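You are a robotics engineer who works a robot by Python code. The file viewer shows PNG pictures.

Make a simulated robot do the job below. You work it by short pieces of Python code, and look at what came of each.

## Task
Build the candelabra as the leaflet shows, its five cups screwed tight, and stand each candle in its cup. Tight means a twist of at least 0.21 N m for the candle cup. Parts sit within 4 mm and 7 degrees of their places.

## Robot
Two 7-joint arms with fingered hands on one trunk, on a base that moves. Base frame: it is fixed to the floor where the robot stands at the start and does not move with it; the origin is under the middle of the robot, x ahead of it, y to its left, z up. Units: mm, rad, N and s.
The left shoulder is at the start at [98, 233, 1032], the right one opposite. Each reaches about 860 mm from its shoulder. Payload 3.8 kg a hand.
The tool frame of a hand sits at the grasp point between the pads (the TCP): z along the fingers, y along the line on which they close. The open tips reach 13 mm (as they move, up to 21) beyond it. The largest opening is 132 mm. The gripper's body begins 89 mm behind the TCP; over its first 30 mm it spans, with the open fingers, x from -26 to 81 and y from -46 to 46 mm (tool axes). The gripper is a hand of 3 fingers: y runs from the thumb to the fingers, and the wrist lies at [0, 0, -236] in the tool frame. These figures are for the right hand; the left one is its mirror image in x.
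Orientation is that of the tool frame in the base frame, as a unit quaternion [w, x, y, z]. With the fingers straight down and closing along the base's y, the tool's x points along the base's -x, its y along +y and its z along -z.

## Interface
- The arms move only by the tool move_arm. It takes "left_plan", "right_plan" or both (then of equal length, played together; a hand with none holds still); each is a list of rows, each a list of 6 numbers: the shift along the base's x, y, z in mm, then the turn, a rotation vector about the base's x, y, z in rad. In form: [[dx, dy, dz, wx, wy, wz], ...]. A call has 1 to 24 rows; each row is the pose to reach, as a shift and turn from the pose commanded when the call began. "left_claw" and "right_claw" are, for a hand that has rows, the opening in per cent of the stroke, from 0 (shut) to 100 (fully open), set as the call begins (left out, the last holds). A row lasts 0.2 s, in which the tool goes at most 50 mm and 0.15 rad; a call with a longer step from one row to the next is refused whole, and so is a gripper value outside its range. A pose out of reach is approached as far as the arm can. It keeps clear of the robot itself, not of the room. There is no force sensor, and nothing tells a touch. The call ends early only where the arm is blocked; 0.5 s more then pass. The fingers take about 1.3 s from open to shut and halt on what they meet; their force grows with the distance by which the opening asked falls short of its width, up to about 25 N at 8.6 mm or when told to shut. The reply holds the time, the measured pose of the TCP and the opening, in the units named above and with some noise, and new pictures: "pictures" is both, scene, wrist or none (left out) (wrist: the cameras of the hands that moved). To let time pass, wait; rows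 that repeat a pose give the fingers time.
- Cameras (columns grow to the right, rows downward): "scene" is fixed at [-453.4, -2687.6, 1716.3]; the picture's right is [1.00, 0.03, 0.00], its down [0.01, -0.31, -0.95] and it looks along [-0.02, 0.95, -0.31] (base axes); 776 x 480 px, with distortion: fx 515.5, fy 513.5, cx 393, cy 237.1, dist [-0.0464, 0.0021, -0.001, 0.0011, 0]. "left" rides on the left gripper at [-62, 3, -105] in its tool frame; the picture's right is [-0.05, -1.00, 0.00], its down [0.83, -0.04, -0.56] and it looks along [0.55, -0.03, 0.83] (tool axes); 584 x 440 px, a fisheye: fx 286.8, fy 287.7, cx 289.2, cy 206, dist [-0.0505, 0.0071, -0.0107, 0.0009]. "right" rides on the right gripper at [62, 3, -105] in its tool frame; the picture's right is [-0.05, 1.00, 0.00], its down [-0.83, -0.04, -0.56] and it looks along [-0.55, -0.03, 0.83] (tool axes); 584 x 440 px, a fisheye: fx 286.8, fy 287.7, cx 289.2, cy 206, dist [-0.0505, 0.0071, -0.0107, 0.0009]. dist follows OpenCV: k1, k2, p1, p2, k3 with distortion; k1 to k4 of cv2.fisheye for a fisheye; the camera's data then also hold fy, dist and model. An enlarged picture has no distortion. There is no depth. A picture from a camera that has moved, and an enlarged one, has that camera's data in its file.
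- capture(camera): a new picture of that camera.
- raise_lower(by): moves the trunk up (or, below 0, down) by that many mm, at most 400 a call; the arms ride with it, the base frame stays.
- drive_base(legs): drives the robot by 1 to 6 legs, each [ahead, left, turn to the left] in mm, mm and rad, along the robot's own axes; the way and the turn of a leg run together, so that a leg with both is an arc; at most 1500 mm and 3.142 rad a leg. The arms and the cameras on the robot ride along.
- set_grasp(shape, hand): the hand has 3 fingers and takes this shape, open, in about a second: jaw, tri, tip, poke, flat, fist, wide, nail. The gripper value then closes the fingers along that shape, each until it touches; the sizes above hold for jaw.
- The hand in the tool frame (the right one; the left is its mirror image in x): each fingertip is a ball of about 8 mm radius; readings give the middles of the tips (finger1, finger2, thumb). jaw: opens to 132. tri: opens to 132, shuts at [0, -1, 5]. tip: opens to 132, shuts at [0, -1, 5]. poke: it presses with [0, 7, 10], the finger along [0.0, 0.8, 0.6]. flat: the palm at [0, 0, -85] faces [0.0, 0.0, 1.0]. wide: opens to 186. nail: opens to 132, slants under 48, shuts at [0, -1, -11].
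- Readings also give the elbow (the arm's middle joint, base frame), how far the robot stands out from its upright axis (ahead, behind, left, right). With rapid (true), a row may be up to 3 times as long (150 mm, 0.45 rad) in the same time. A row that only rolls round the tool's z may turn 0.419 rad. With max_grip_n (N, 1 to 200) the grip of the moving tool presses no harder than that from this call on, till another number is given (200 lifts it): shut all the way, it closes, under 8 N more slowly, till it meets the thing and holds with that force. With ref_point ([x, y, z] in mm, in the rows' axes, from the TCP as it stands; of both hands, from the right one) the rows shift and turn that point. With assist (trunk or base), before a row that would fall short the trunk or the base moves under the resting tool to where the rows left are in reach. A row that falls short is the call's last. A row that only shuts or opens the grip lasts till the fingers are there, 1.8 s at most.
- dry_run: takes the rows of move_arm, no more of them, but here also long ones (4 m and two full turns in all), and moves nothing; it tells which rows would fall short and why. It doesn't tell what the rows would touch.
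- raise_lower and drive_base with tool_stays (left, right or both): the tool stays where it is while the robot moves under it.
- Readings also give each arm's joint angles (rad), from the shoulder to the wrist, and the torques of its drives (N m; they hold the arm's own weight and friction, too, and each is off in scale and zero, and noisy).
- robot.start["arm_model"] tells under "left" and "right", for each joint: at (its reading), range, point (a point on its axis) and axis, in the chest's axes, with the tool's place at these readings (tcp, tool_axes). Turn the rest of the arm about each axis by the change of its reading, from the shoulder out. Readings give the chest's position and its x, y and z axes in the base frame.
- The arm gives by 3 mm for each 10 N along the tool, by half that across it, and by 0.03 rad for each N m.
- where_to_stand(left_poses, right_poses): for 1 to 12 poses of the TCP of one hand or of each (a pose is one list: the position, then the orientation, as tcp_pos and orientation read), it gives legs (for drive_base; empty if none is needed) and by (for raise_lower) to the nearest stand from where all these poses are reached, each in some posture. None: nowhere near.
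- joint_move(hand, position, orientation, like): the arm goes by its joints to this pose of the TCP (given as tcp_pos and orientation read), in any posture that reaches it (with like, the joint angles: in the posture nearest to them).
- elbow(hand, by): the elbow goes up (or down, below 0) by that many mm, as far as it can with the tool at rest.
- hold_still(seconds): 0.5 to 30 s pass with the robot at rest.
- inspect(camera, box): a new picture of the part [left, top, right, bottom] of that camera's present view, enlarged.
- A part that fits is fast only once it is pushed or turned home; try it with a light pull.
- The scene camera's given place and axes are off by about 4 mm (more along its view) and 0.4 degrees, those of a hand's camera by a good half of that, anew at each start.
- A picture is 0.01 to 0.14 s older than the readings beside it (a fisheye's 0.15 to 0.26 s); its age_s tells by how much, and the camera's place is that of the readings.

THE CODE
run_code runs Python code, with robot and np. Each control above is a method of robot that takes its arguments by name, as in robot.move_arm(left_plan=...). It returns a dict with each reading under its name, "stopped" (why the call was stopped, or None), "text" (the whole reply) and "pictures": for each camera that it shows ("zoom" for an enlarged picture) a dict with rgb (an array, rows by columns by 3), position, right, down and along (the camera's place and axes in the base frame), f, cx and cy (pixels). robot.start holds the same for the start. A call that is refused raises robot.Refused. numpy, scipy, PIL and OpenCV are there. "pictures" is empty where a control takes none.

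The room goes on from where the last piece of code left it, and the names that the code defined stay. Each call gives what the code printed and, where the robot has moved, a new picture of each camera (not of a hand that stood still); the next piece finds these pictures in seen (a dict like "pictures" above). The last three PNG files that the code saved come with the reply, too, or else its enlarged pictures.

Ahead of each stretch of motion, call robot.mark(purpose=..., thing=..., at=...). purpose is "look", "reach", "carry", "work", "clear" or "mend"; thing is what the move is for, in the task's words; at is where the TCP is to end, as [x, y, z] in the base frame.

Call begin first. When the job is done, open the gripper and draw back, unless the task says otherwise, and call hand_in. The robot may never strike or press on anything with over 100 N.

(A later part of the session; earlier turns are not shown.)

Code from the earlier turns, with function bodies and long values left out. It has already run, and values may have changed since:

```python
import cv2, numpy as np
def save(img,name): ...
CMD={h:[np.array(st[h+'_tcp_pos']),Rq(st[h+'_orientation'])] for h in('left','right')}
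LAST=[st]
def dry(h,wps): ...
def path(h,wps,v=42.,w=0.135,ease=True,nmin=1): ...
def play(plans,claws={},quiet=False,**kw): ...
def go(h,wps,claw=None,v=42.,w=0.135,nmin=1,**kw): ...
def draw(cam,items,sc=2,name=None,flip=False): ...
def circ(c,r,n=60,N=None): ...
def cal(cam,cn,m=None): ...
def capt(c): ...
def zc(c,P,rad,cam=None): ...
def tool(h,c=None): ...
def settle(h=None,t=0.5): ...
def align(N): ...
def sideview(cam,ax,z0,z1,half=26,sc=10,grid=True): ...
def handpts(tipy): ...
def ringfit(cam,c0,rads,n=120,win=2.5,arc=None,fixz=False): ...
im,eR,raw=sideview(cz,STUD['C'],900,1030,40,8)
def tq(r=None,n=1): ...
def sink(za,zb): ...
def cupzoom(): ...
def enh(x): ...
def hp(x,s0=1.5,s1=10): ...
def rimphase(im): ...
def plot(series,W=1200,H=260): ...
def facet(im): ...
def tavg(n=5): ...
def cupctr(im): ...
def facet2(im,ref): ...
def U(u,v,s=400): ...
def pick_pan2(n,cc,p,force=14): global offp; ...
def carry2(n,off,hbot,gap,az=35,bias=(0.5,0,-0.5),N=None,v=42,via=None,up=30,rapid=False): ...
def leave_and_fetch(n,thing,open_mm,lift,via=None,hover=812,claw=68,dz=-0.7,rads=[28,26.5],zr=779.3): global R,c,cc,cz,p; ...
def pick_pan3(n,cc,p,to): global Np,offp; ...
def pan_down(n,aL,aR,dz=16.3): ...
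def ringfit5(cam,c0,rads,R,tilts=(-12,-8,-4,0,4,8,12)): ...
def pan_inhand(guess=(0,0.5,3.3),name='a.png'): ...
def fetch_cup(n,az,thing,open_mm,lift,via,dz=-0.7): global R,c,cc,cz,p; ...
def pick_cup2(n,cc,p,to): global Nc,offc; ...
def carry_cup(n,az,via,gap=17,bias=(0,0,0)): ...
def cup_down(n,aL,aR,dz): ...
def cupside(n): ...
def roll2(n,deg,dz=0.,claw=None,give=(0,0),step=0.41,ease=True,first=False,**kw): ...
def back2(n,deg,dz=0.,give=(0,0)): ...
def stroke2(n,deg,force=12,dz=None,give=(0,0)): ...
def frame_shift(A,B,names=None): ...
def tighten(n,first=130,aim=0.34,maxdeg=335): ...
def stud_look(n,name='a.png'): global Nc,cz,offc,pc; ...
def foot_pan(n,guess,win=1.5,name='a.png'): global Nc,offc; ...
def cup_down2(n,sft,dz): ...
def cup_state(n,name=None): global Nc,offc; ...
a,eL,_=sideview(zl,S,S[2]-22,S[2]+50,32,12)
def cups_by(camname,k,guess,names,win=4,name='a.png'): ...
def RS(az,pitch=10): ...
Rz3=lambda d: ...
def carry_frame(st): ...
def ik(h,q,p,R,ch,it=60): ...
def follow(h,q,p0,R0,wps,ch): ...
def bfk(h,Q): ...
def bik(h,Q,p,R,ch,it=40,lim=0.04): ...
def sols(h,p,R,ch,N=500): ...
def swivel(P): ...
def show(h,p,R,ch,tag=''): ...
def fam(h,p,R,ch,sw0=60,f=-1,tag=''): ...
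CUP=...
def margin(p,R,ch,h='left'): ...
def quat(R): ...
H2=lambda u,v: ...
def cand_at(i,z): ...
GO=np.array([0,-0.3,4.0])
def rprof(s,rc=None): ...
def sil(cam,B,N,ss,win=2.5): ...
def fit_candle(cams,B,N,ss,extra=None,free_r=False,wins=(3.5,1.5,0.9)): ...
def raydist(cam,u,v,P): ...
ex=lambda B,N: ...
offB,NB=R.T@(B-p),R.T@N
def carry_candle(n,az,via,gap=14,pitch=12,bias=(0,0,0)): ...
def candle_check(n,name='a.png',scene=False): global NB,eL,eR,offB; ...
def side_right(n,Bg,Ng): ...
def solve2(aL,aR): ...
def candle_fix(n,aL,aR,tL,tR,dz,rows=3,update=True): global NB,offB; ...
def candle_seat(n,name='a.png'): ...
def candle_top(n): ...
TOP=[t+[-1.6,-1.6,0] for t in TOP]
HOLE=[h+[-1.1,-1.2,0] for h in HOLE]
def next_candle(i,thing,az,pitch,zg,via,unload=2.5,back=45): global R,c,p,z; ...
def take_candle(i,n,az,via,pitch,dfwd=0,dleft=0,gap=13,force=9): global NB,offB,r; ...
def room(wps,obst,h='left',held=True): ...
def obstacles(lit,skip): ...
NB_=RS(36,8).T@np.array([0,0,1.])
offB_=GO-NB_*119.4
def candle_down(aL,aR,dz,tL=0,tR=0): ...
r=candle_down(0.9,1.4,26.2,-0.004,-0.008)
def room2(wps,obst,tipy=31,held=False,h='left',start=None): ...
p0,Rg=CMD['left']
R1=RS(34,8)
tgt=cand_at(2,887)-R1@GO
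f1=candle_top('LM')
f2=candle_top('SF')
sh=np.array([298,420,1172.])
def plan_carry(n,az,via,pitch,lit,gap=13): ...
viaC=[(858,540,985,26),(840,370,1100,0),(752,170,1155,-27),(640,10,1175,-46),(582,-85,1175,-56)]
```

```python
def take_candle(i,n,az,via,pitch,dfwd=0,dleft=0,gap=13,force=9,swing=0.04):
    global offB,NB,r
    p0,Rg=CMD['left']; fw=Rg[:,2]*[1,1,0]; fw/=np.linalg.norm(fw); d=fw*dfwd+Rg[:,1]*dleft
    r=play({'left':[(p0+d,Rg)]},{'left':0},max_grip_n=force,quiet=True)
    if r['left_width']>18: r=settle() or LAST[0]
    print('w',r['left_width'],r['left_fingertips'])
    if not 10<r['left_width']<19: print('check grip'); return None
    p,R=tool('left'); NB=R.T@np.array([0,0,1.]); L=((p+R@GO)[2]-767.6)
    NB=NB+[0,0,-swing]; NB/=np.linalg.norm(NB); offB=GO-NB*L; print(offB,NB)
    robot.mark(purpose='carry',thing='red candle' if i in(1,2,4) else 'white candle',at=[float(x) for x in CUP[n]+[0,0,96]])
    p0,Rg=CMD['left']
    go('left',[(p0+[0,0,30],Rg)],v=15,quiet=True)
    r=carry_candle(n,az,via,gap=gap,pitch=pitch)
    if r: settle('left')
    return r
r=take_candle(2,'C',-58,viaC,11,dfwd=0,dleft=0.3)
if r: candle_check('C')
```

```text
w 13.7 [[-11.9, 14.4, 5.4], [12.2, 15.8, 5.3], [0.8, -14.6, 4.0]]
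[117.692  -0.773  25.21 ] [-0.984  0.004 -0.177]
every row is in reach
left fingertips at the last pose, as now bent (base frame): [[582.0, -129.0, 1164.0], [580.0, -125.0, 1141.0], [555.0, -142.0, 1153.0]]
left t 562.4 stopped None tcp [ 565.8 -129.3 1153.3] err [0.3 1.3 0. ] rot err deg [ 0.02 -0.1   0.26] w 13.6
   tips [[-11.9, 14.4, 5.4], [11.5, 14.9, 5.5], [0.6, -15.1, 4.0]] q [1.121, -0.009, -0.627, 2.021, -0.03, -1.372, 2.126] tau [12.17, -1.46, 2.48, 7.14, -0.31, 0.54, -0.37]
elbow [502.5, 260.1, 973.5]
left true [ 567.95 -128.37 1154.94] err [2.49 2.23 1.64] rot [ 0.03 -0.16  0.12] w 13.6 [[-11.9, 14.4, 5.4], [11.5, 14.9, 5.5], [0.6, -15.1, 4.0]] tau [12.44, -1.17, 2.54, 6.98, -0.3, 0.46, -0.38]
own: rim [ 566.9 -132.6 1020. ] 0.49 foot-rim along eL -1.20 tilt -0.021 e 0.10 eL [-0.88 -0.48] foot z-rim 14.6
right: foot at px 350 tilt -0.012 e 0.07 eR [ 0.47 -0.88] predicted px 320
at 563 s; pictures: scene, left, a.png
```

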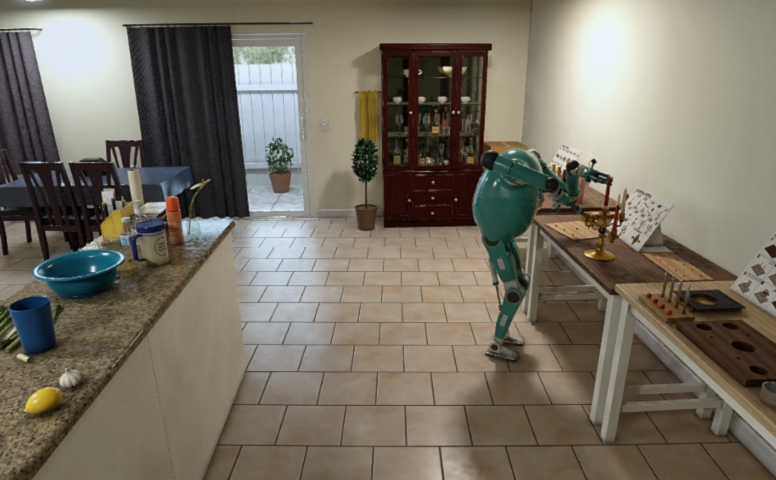

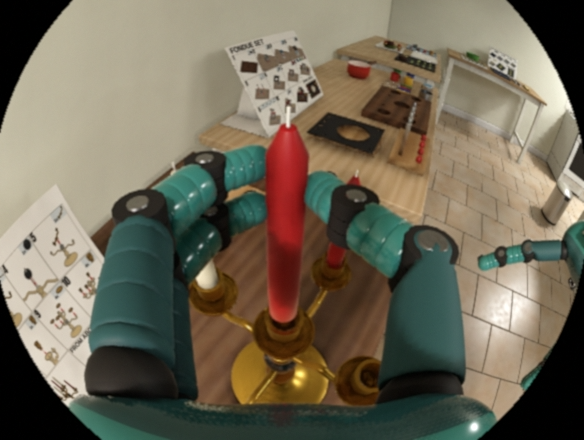

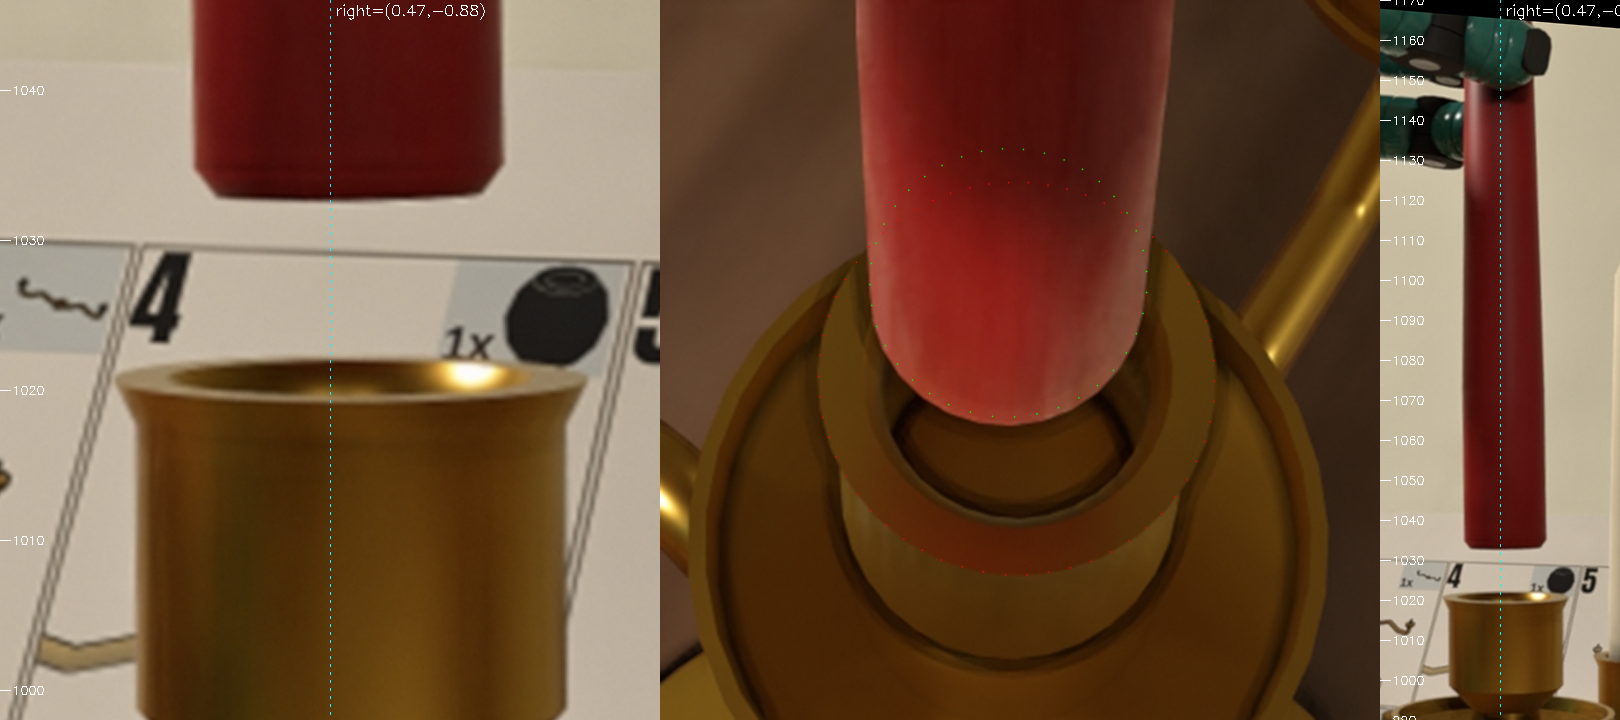

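```python
r=candle_fix('C',-1.1,-0.2,-0.021,-0.012,-9)
settle('left'); candle_check('C')
```

```text
foot moves [-0.872 -0.698 -0.   ] tcp moves [-2.4 -3.2 -8.9] in hand [117.5  -3.7  25.8] [-0.982  0.028 -0.187]
left t 563.9 stopped None tcp [ 563.7 -133.5 1144.6] err [0.6 0.3 0.2] rot err deg [-0.16  0.28  0.04] w 13.7
   tips [[-12.0, 14.5, 5.0], [11.5, 14.9, 5.5], [0.6, -15.1, 4.0]] q [1.112, -0.016, -0.649, 2.007, -0.047, -1.363, 2.124] tau [12.26, -1.45, 2.68, 6.85, -0.27, 0.47, -0.34]
left true [ 565.46 -134.62 1143.61] err [ 2.4  -0.85 -0.77] rot [-0.11  0.21  0.13] w 13.7 [[-12.0, 14.5, 5.0], [11.5, 14.9, 5.5], [0.6, -15.1, 4.0]] tau [12.33, -2.14, 2.58, 6.9, -0.34, 0.43, -0.36]
own: rim [ 567.1 -133.1 1020. ] 0.51 foot-rim along eL 2.21 tilt -0.003 e 0.10 eL [-0.84 -0.54] foot z-rim 3.3
right: foot at px 388 tilt -0.006 e 0.08 eR [ 0.47 -0.88] predicted px 374
at 564 s; pictures: scene, left, a.png
```

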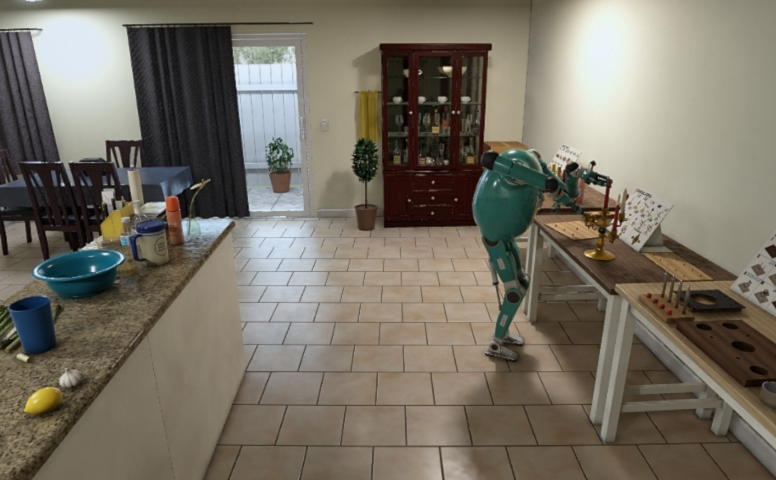

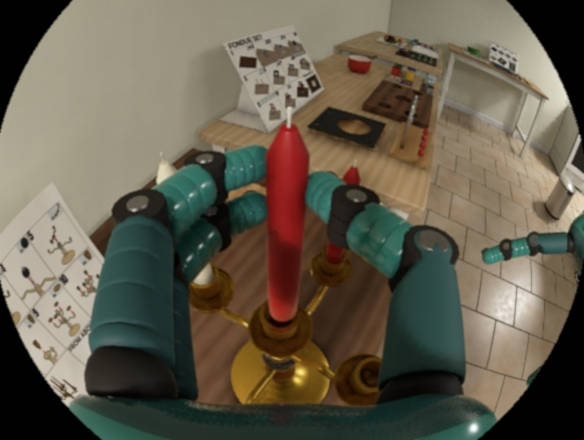

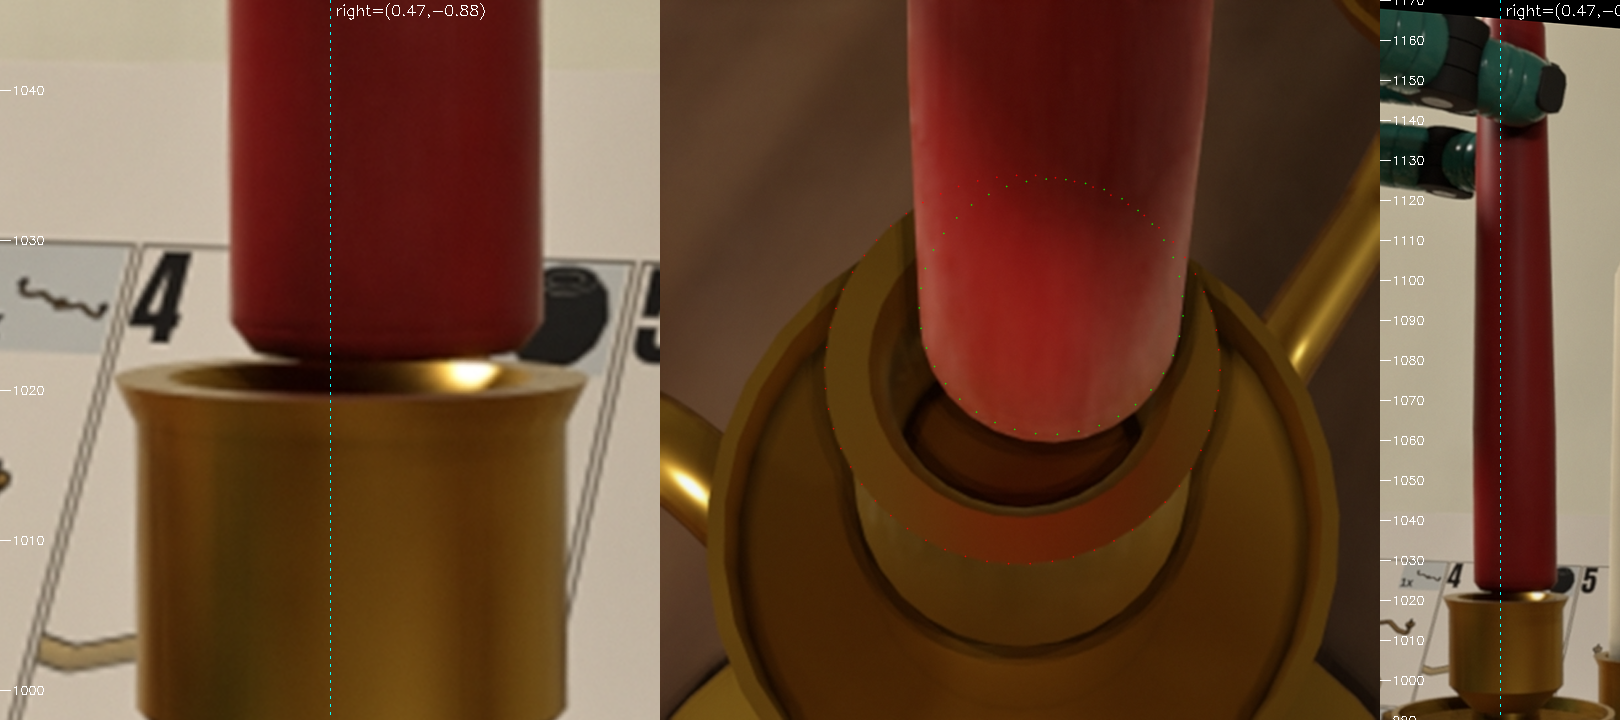

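```python
r=candle_down(1.6,1.7,24.0,-0.003,-0.006)
settle('left'); candle_seat('C')
```

```text
[ 0.495  2.199 -0.   ]
left t 565.8 stopped None tcp [ 565.2 -132.  1118.7] err [ 1.6  0.4 -1.7] rot err deg [-0.13  0.1   0.26] w 13.7
   tips [[-12.0, 14.5, 5.0], [11.5, 14.9, 5.5], [0.6, -15.1, 4.0]] q [1.059, 0.007, -0.688, 2.011, -0.07, -1.323, 2.138] tau [11.41, -1.53, 2.41, 6.88, -0.18, 0.41, -0.37]
left true [ 564.74 -132.23 1118.09] err [ 1.11  0.12 -2.31] rot [-0.05  0.09  0.1 ] w 13.7 [[-12.0, 14.5, 5.0], [11.5, 14.9, 5.5], [0.6, -15.1, 4.0]] tau [12.39, -2.5, 2.5, 6.7, -0.21, 0.23, -0.35]
at 566 s; pictures: scene, left, a.png
```

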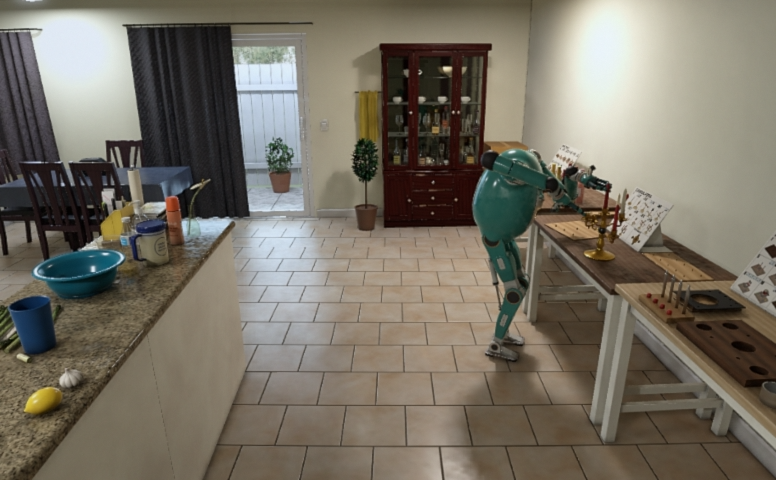

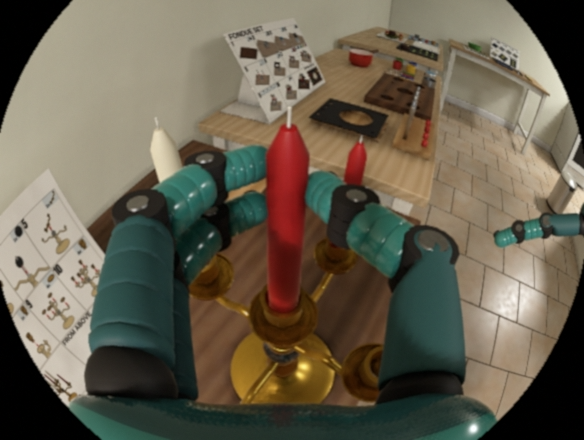

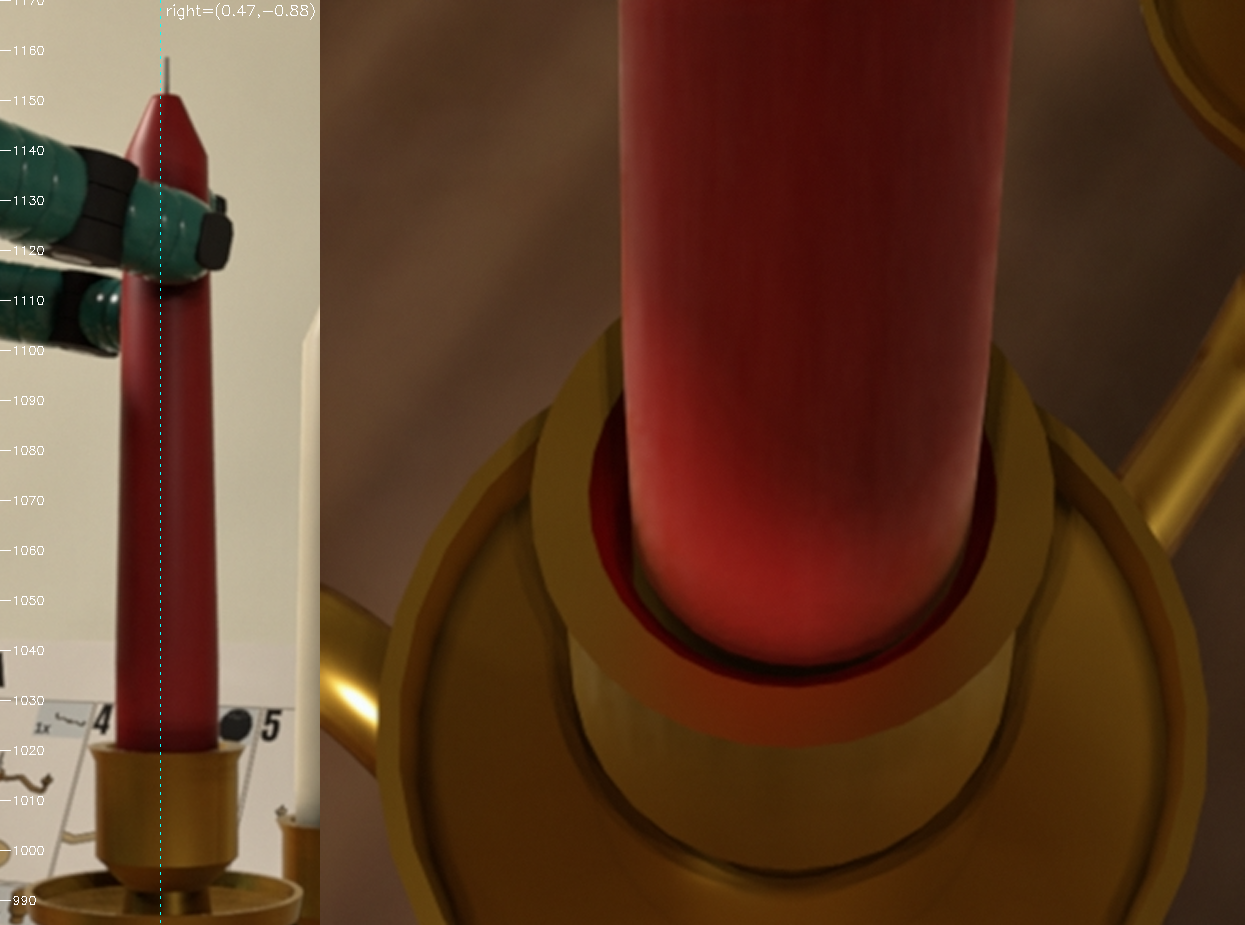

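```python
p0,Rg=CMD['left']
R1=RS(33,8); tgt=cand_at(3,887)-R1@GO
via=[(590,-10,1130,-49),(690,110,1118,-32),(785,260,1085,-12),(860,430,1000,12)]
wps=[(p0-45*Rg[:,2],Rg)]+[(np.array(v[:3],float),RS(v[3],10)) for v in via]+[(tgt-60*R1[:,2]+[0,0,8],R1),(tgt-22*R1[:,2],R1)]
ob=obstacles(['SF','LM','C'],None); ob['c4']=(TOP[4],11,927); ob['leaf']=(np.array([1130,130,0.]),250,1027)
o=room2(wps+[(tgt,R1)],ob); print({k:v for k,v in o.items() if v[0]<90})
dd=[round(np.linalg.norm(p_-236*R_[:,2]-sh)) for p_,R_ in wps]; print(dd)
if min(dd)>268 and all(v[0]>=20 for k,v in o.items() if k not in('Ccandle','c4')) and o['Ccandle'][0]>=7:
    next_candle(3,'red candle',33,8,887,via,unload=0)
    save(np.hstack([candle_top('C'),candle_top('SF')]),'a.png')
```

```text
{'Ccup': (83, [557.0, -126.0, 1123.0]), 'Ccandle': (7, [557.0, -126.0, 1123.0]), 'SFcandle': (53, [557.0, -126.0, 1123.0]), 'c4': (29, [939.0, 604.0, 888.0])}
[341, 290, 270, 286, 361, 461, 496]
every row is in reach
left fingertips at the last pose, as now bent (base frame): [[928.0, 634.0, 899.0], [926.0, 633.0, 875.0], [960.0, 580.0, 887.0]]
left t 573.7 stopped None tcp [940.9 606.2 889.2] err [1.8 1.8 1.6] rot err deg [-0.05 -0.15 -0.13] w 45.0
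   tips [[-11.9, 31.0, 4.8], [11.8, 31.3, 5.9], [-0.2, -32.1, 4.2]] q [0.475, 0.445, 0.332, 1.393, -0.824, -0.78, 2.705] tau [9.59, 9.73, 1.04, 9.69, -0.33, 0.05, -0.31]
elbow [447.9, 510.6, 889.5]
left true [941.44 606.6  888.25] err [2.32 2.22 0.7 ] rot [ 0.09  0.01 -0.09] w 45.0 [[-11.9, 31.0, 4.8], [11.8, 31.3, 5.9], [-0.2, -32.1, 4.2]] tau [9.26, 9.76, 0.9, 9.06, -0.37, -0.03, -0.37]
at 574 s; pictures: scene, left, b.png, a.png
```

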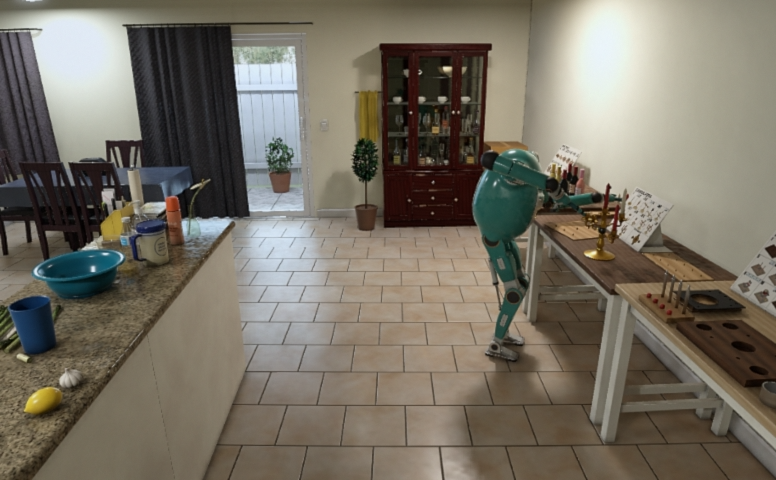

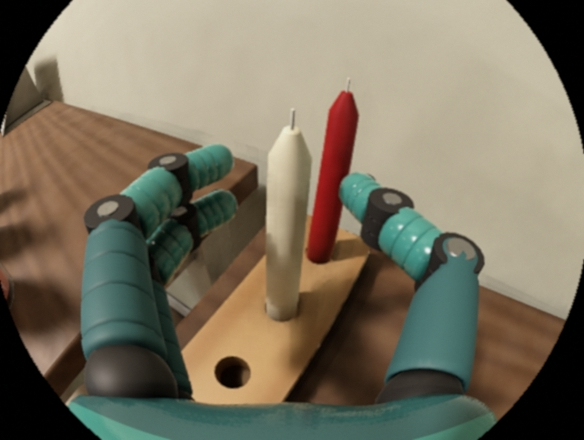

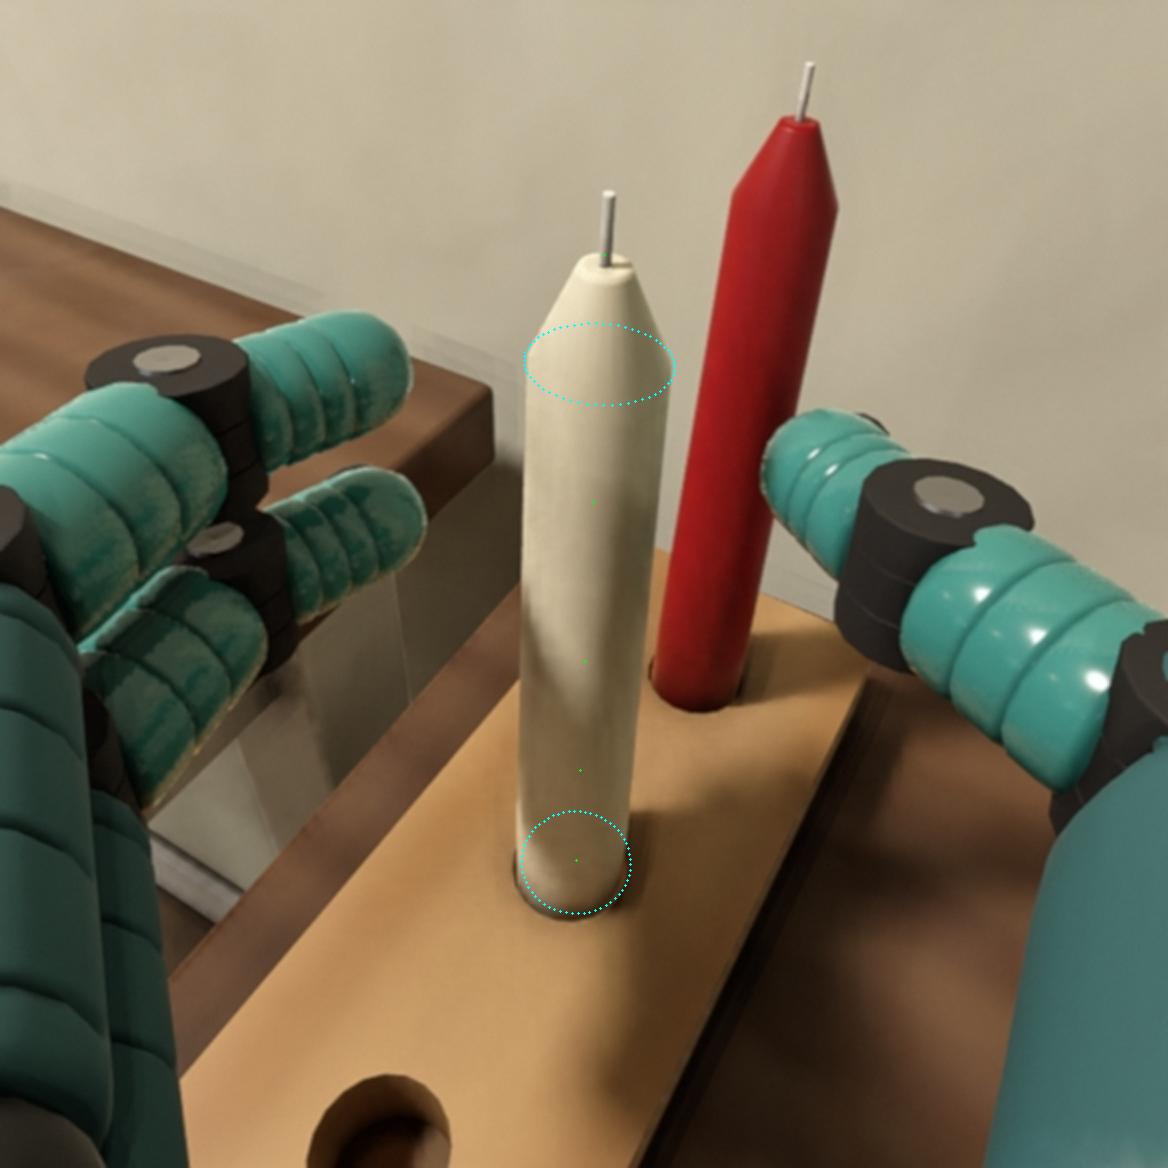

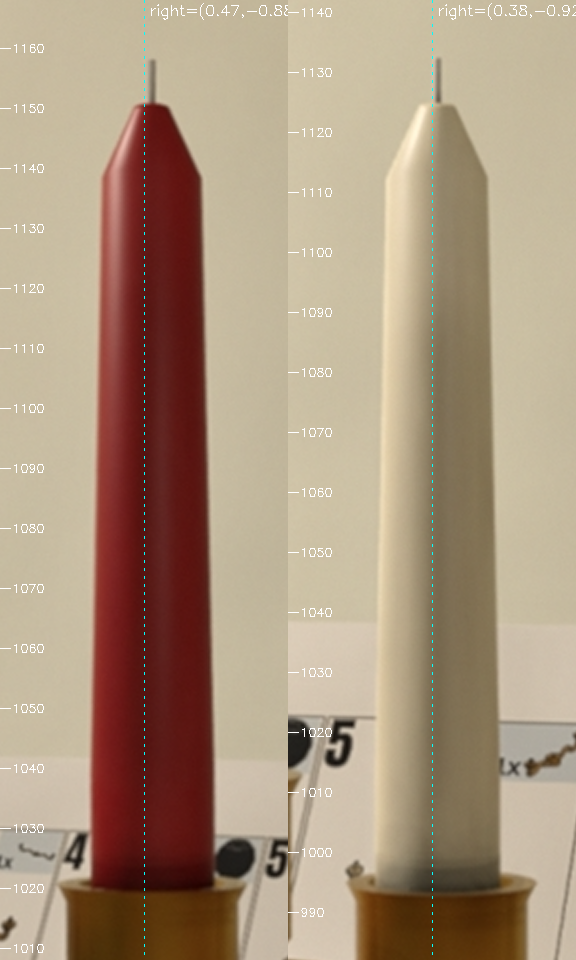

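```python
def plan_carry(n,az,via,pitch,lit,rest,gap=13):
    Rg=RS(az,pitch); Rg=align(Rg@NB_)@Rg
    tgt=CUP[n]+[0,0,gap]-Rg@offB_
    wps=[(np.array(v[:3],float),RS(v[3],pitch)) for v in via]
    d=(wps[-1][0]-tgt)[:2]; d/=np.linalg.norm(d)
    wps+=[(np.r_[tgt[:2]+d*14,tgt[2]+10],Rg),(tgt,Rg)]
    ob=obstacles(lit,None)
    for j in rest: ob['c%d'%j]=(TOP[j],11,927)
    ob['leaf']=(np.array([1130,130,0.]),250,1027)
    p0,R0=CMD['left']
    o=room2(wps,ob,16,True,start=(p0+[0,0,30],R0))
    print({k:v for k,v in o.items() if v[0]<70})
    P=path('left',wps,20,0.07); dd=min(np.linalg.norm(p_-236*R_[:,2]-sh) for p_,R_ in P)
    print('wrist',[round(np.linalg.norm(p_-236*R_[:,2]-sh)) for p_,R_ in wps],round(dd), tgt.round(1))
    t=dry('left',[(p0+[0,0,30],R0)]+wps); print(t[:100])
    return dd>268 and 'every row' in t and all(v[0]>=30 for k,v in o.items() if not k.startswith(n))
viaN=[(908,545,985,25),(860,370,1095,0),(752,170,1140,-28),(630,30,1150,-51),(520,-60,1148,-67)]
ok=plan_carry('SN',-72,viaN,11,['SF','LM','C'],[4]); print(ok)
if ok:
    r=take_candle(3,'SN',-72,viaN,11,swing=0.048)
    if r: candle_check('SN')
```

```text
{'Ccup': (53, [493.0, -103.0, 1142.0]), 'Cpan': (52, [493.0, -103.0, 1142.0]), 'Ccandle': (45, [493.0, -103.0, 1142.0]), 'SNcup': (7, [476.0, -130.0, 1127.0]), 'SNpan': (36, [476.0, -130.0, 1127.0]), 'c4': (36, [936.0, 600.0, 924.0])}
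wrist [425, 336, 287, 282, 298, 336, 345] 280 [ 476.3 -130.3 1127. ]
every row is in reach
left fingertips at the last pose, as now bent (base frame): [[508.0, -127.0, 1
True
w 13.7 [[-12.2, 14.2, 6.5], [11.7, 14.5, 5.1], [0.0, -17.8, 3.8]]
[118.016  -0.512  26.227] [-0.983  0.002 -0.185]
every row is in reach
left fingertips at the last pose, as now bent (base frame): [[489.0, -134.0, 1139.0], [490.0, -129.0, 1115.0], [462.0, -139.0, 1127.0]]
left t 582.0 stopped None tcp [ 475.  -131.5 1125.7] err [-1.3 -1.1 -2.1] rot err deg [-0.01 -0.25 -0.06] w 12.6
   tips [[-12.3, 10.9, 5.3], [12.4, 14.4, 4.7], [0.0, -16.4, 4.1]] q [1.014, -0.024, -0.731, 2.149, 0.08, -1.314, 2.058] tau [10.51, -2.3, 2.8, 6.91, -0.13, 0.57, -0.39]
elbow [481.5, 271.3, 945.8]
left true [ 477.06 -132.05 1126.31] err [ 0.79 -1.68 -1.52] rot [-0.03 -0.32 -0.01] w 12.6 [[-12.3, 10.9, 5.3], [12.4, 14.4, 4.7], [0.0, -16.4, 4.1]] tau [10.92, -2.79, 2.54, 6.83, -0.21, 0.45, -0.36]
own: rim [ 474.  -136.3  994. ] 0.36 foot-rim along eL -4.09 tilt 0.013 e 0.06 eL [-0.96 -0.28] foot z-rim 11.5
right: foot at px 287 tilt 0.021 e 0.08 eR [ 0.61 -0.79] predicted px 364
at 582 s; pictures: scene, left, a.png
```

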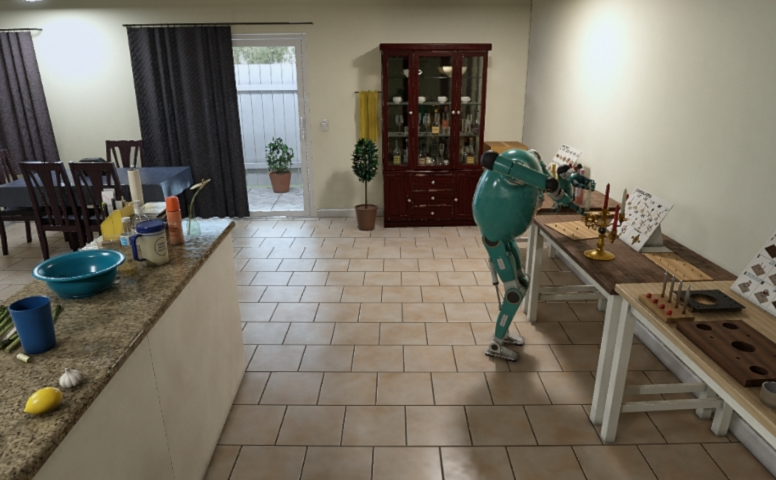

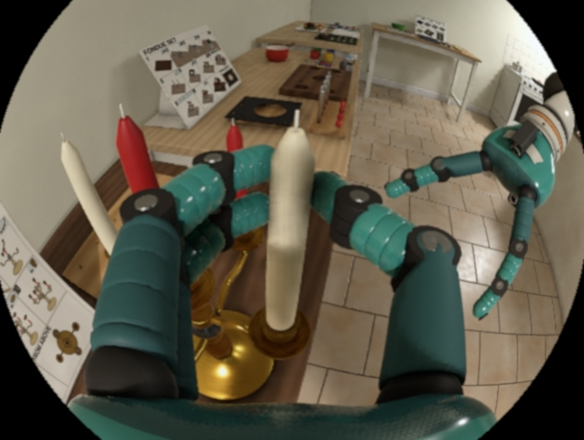

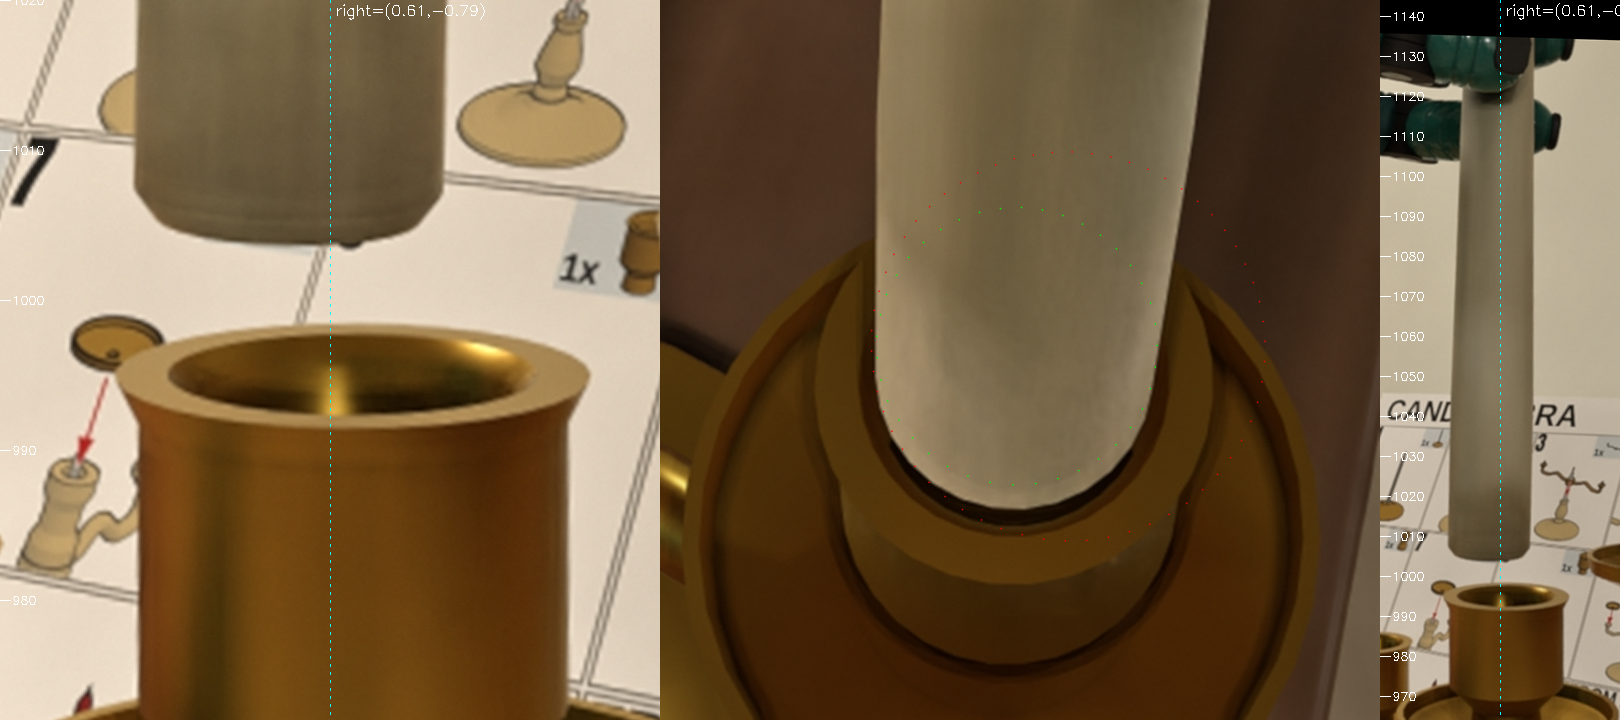

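```python
def candle_check(n,name='a.png',q0=None):
    """side views of the candle's foot and the cup by the right and the own camera"""
    global eR,eL,offB,NB
    S=CUP[n]; cl=capt('left'); p,R=tool('left',cl); cr=capt('right'); B=p+R@offB; N=R@NB
    zr=cal(zc('right',S+[0,0,50],85,cr),'R'); zl=cal(zc('left',B+N*85,80,cl),'L')
    zr2=cal(zc('right',S+[0,0,2],28,cr),'R'); zl2=cal(zc('left',S+[0,0,2],26,cl),'L')
    a,eR,_=sideview(zr2,S,S[2]-22,S[2]+26,22,15)
    try: q,s=ringfit(zl2,S if q0 is None else np.array(q0,float),[16.0],win=1.5,fixz=True)
    except Exception as ex: q,s=S,0; print(ex)
    Bl,Nl,e,E,_=fit_candle([zl2,zl],B,N,[np.r_[4:40:2],np.r_[40:92:3,128:134:2]],extra=lambda B_,N_:np.r_[0.5*(R.T@(B_-B))[[0,2]],50*(R.T@(N_-N))[2]])
    d=(S-cl['position'])[:2]; d/=np.linalg.norm(d); eL=np.array([d[1],-d[0],0])
    Br,Nr,e2,E2,_=fit_candle([zr2,zr],B,N,[np.r_[4:18:1.5],np.r_[18:95:3]],extra=lambda B_,N_:np.r_[0.5*(B_-B)[2],0.5*np.cross(eR,B_-B)[2],50*np.cross(eR,N_-N)[2]],wins=(6,2,1))
    print('own: rim',q.round(1),'%.2f'%s,'foot-rim along eL %.2f'%((Bl-q)@eL),'tilt %.3f'%(Nl@eL),'e %.2f'%e,'eL',eL[:2].round(2),'foot z-rim %.1f'%(B[2]-q[2]))
    print('right: foot at px %.0f'%(330+15*(Br-S)@eR),'tilt %.3f'%(Nr@eR),'e %.2f'%e2,'eR',eR[:2].round(2),'predicted px %.0f'%(330+15*(B-S)@eR))
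    b=draw(zl2,[(circ(q,16),(255,0,0)),(circ(Bl,10.7,40,Nl),(0,255,0))],sc=2); b=cv2.resize(b,(720,720),interpolation=cv2.INTER_AREA)
    f,_,_=sideview(zr,S,S[2]-30,S[2]+150,30,4)
    save(np.hstack([a,b,f]),name); return Bl-q,Nl,Nr
candle_check('SN',q0=CUP['SN']+[0.5,1.5,0])
```

```text
own: rim [ 477.  -131.8  994. ] 0.47 foot-rim along eL 0.11 tilt 0.013 e 0.06 eL [-0.96 -0.28] foot z-rim 11.5
right: foot at px 287 tilt 0.021 e 0.08 eR [ 0.61 -0.79] predicted px 364
at 582 s; pictures: a.png
```

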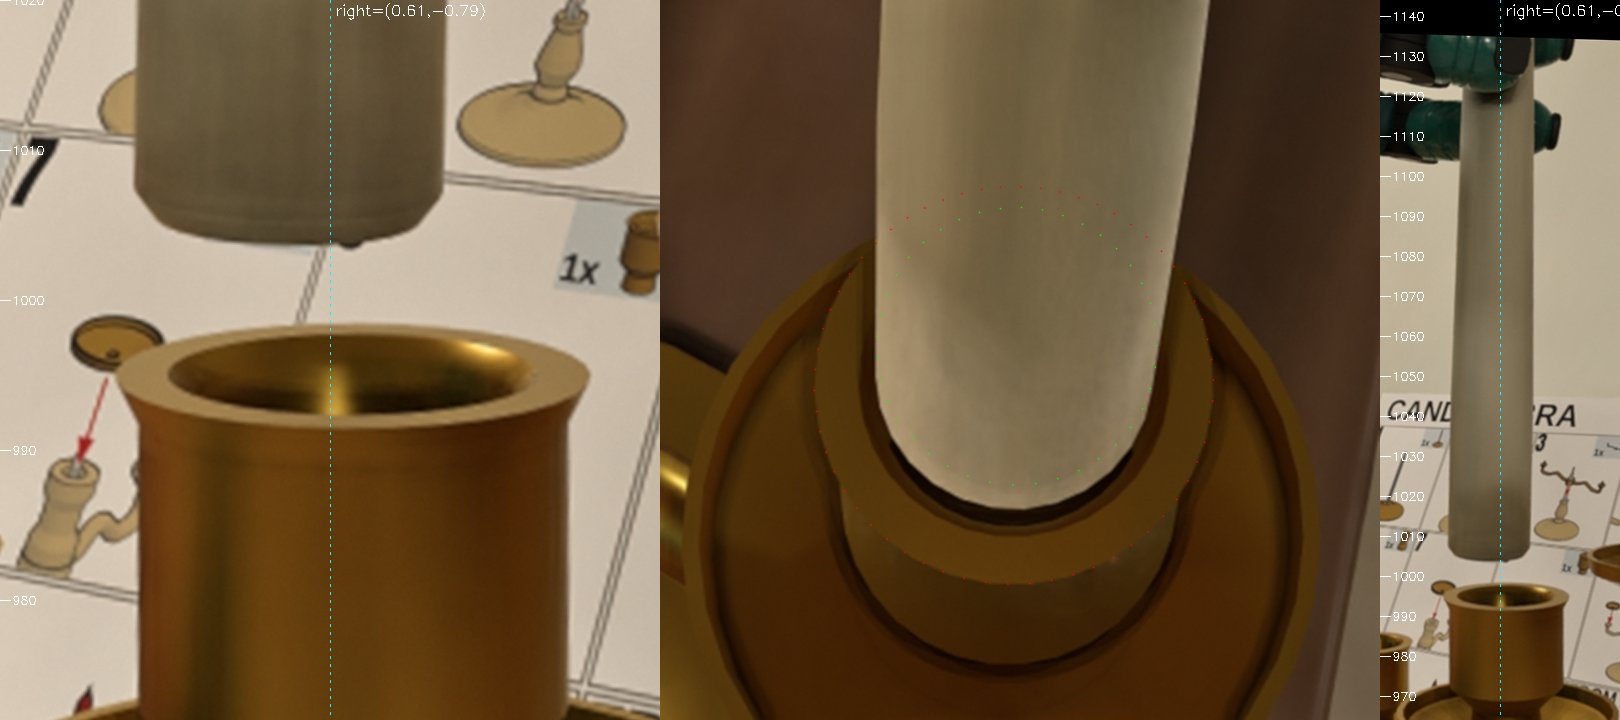

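```python
r=candle_fix('SN',0.0,-4.2,0.013,0.021,-6.5)
settle('left'); candle_check('SN',q0=[477,-131.8,994])
```

```text
foot moves [ 1.26  -4.328 -0.   ] tcp moves [ 1.8 -0.7 -6.5] in hand [118.7   0.5  22.3] [-0.988 -0.007 -0.156]
left t 583.4 stopped None tcp [ 479.7 -132.  1120.5] err [ 1.6 -0.9 -0.8] rot err deg [ 0.25 -0.07  0.11] w 12.6
   tips [[-12.3, 10.9, 5.3], [12.4, 14.4, 4.7], [0.0, -16.4, 4.1]] q [0.976, -0.014, -0.74, 2.149, 0.065, -1.258, 2.063] tau [10.62, -2.74, 2.05, 6.83, -0.24, 0.59, -0.35]
left true [ 479.88 -132.77 1120.2 ] err [ 1.78 -1.71 -1.09] rot [ 0.23 -0.15  0.02] w 12.6 [[-12.3, 10.9, 5.3], [12.4, 14.4, 4.7], [0.0, -16.4, 4.1]] tau [11.19, -2.87, 2.1, 7.01, -0.22, 0.49, -0.35]
own: rim [ 476.9 -133.1  994. ] 0.47 foot-rim along eL -1.14 tilt -0.001 e 0.08 eL [-0.97 -0.24] foot z-rim 5.5
right: foot at px 337 tilt 0.006 e 0.09 eR [ 0.61 -0.79] predicted px 375
at 584 s; pictures: scene, left, a.png
```

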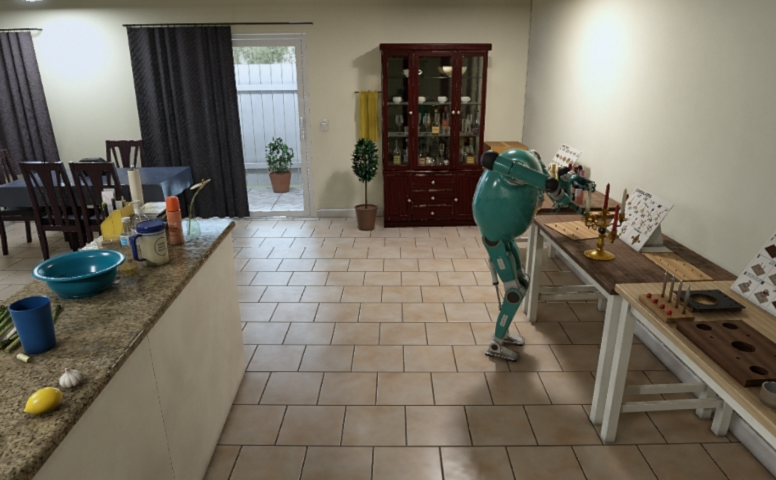

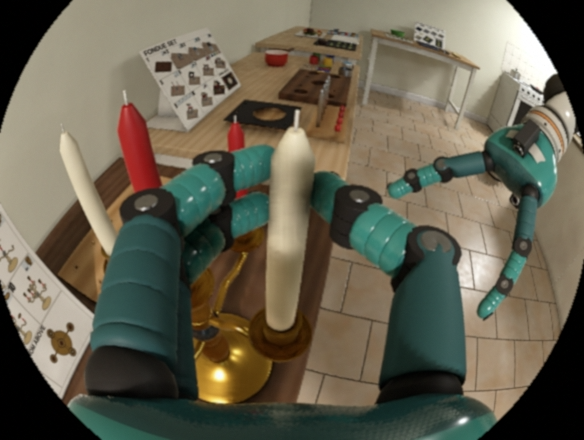

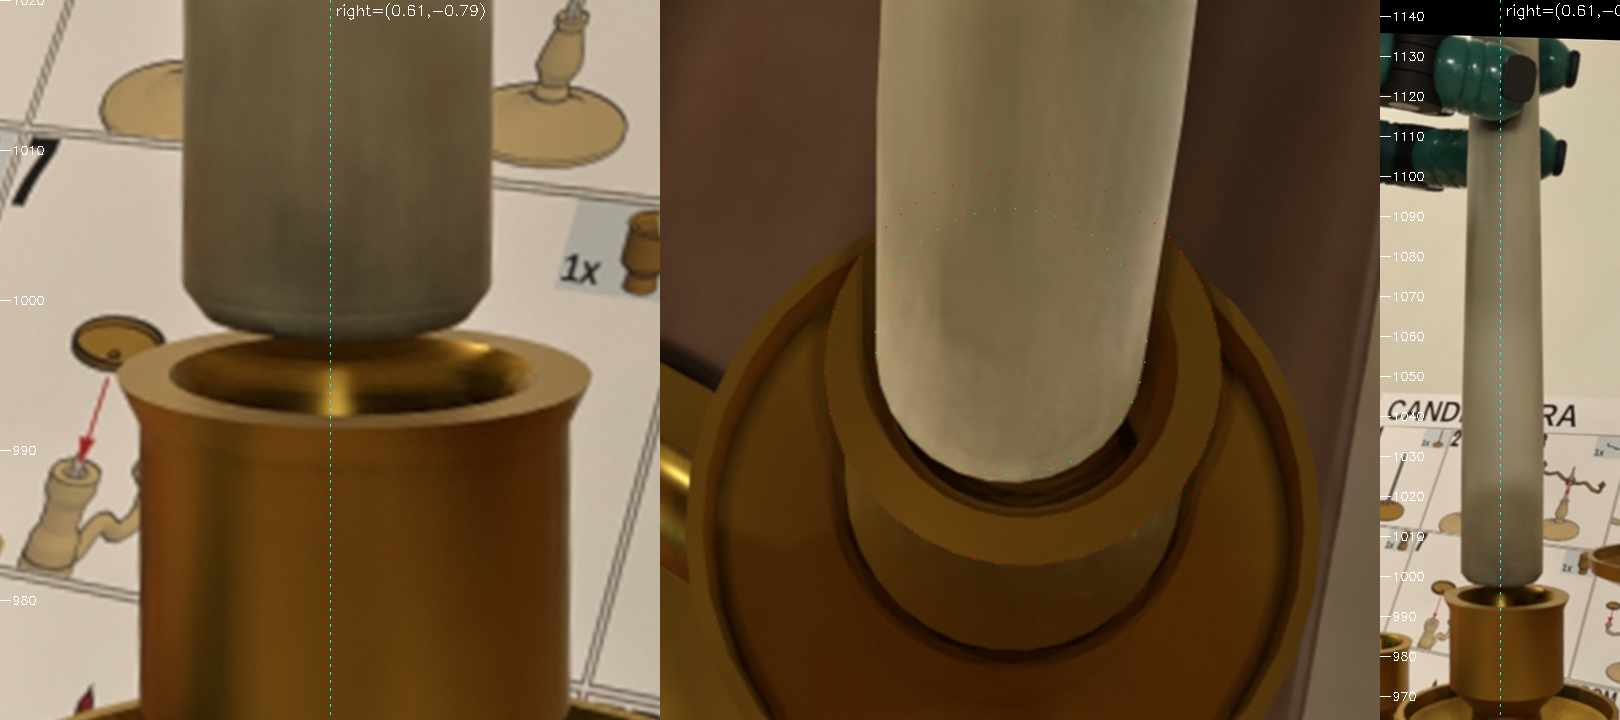

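```python
r=candle_down(-0.9,-0.9,27.2,0,0.005)
settle('left'); candle_seat('SN')
```

```text
[-0.54 -1.55 -0.  ]
left t 585.5 stopped None tcp [ 479.  -131.6 1094. ] err [ 1.6  0.4 -0.1] rot err deg [ 0.01  0.11 -0.04] w 12.6
   tips [[-12.3, 10.9, 5.3], [12.4, 14.4, 4.7], [0.0, -16.4, 4.1]] q [0.913, 0.014, -0.789, 2.14, 0.023, -1.178, 2.077] tau [10.04, -3.34, 2.87, 7.09, -0.08, 0.42, -0.42]
left true [ 479.88 -133.5  1095.44] err [ 2.48 -1.53  1.37] rot [ 0.06 -0.08  0.02] w 12.6 [[-12.3, 10.9, 5.3], [12.4, 14.4, 4.7], [0.0, -16.4, 4.1]] tau [10.48, -3.19, 2.31, 7.27, -0.17, 0.46, -0.33]
at 586 s; pictures: scene, left, a.png
```

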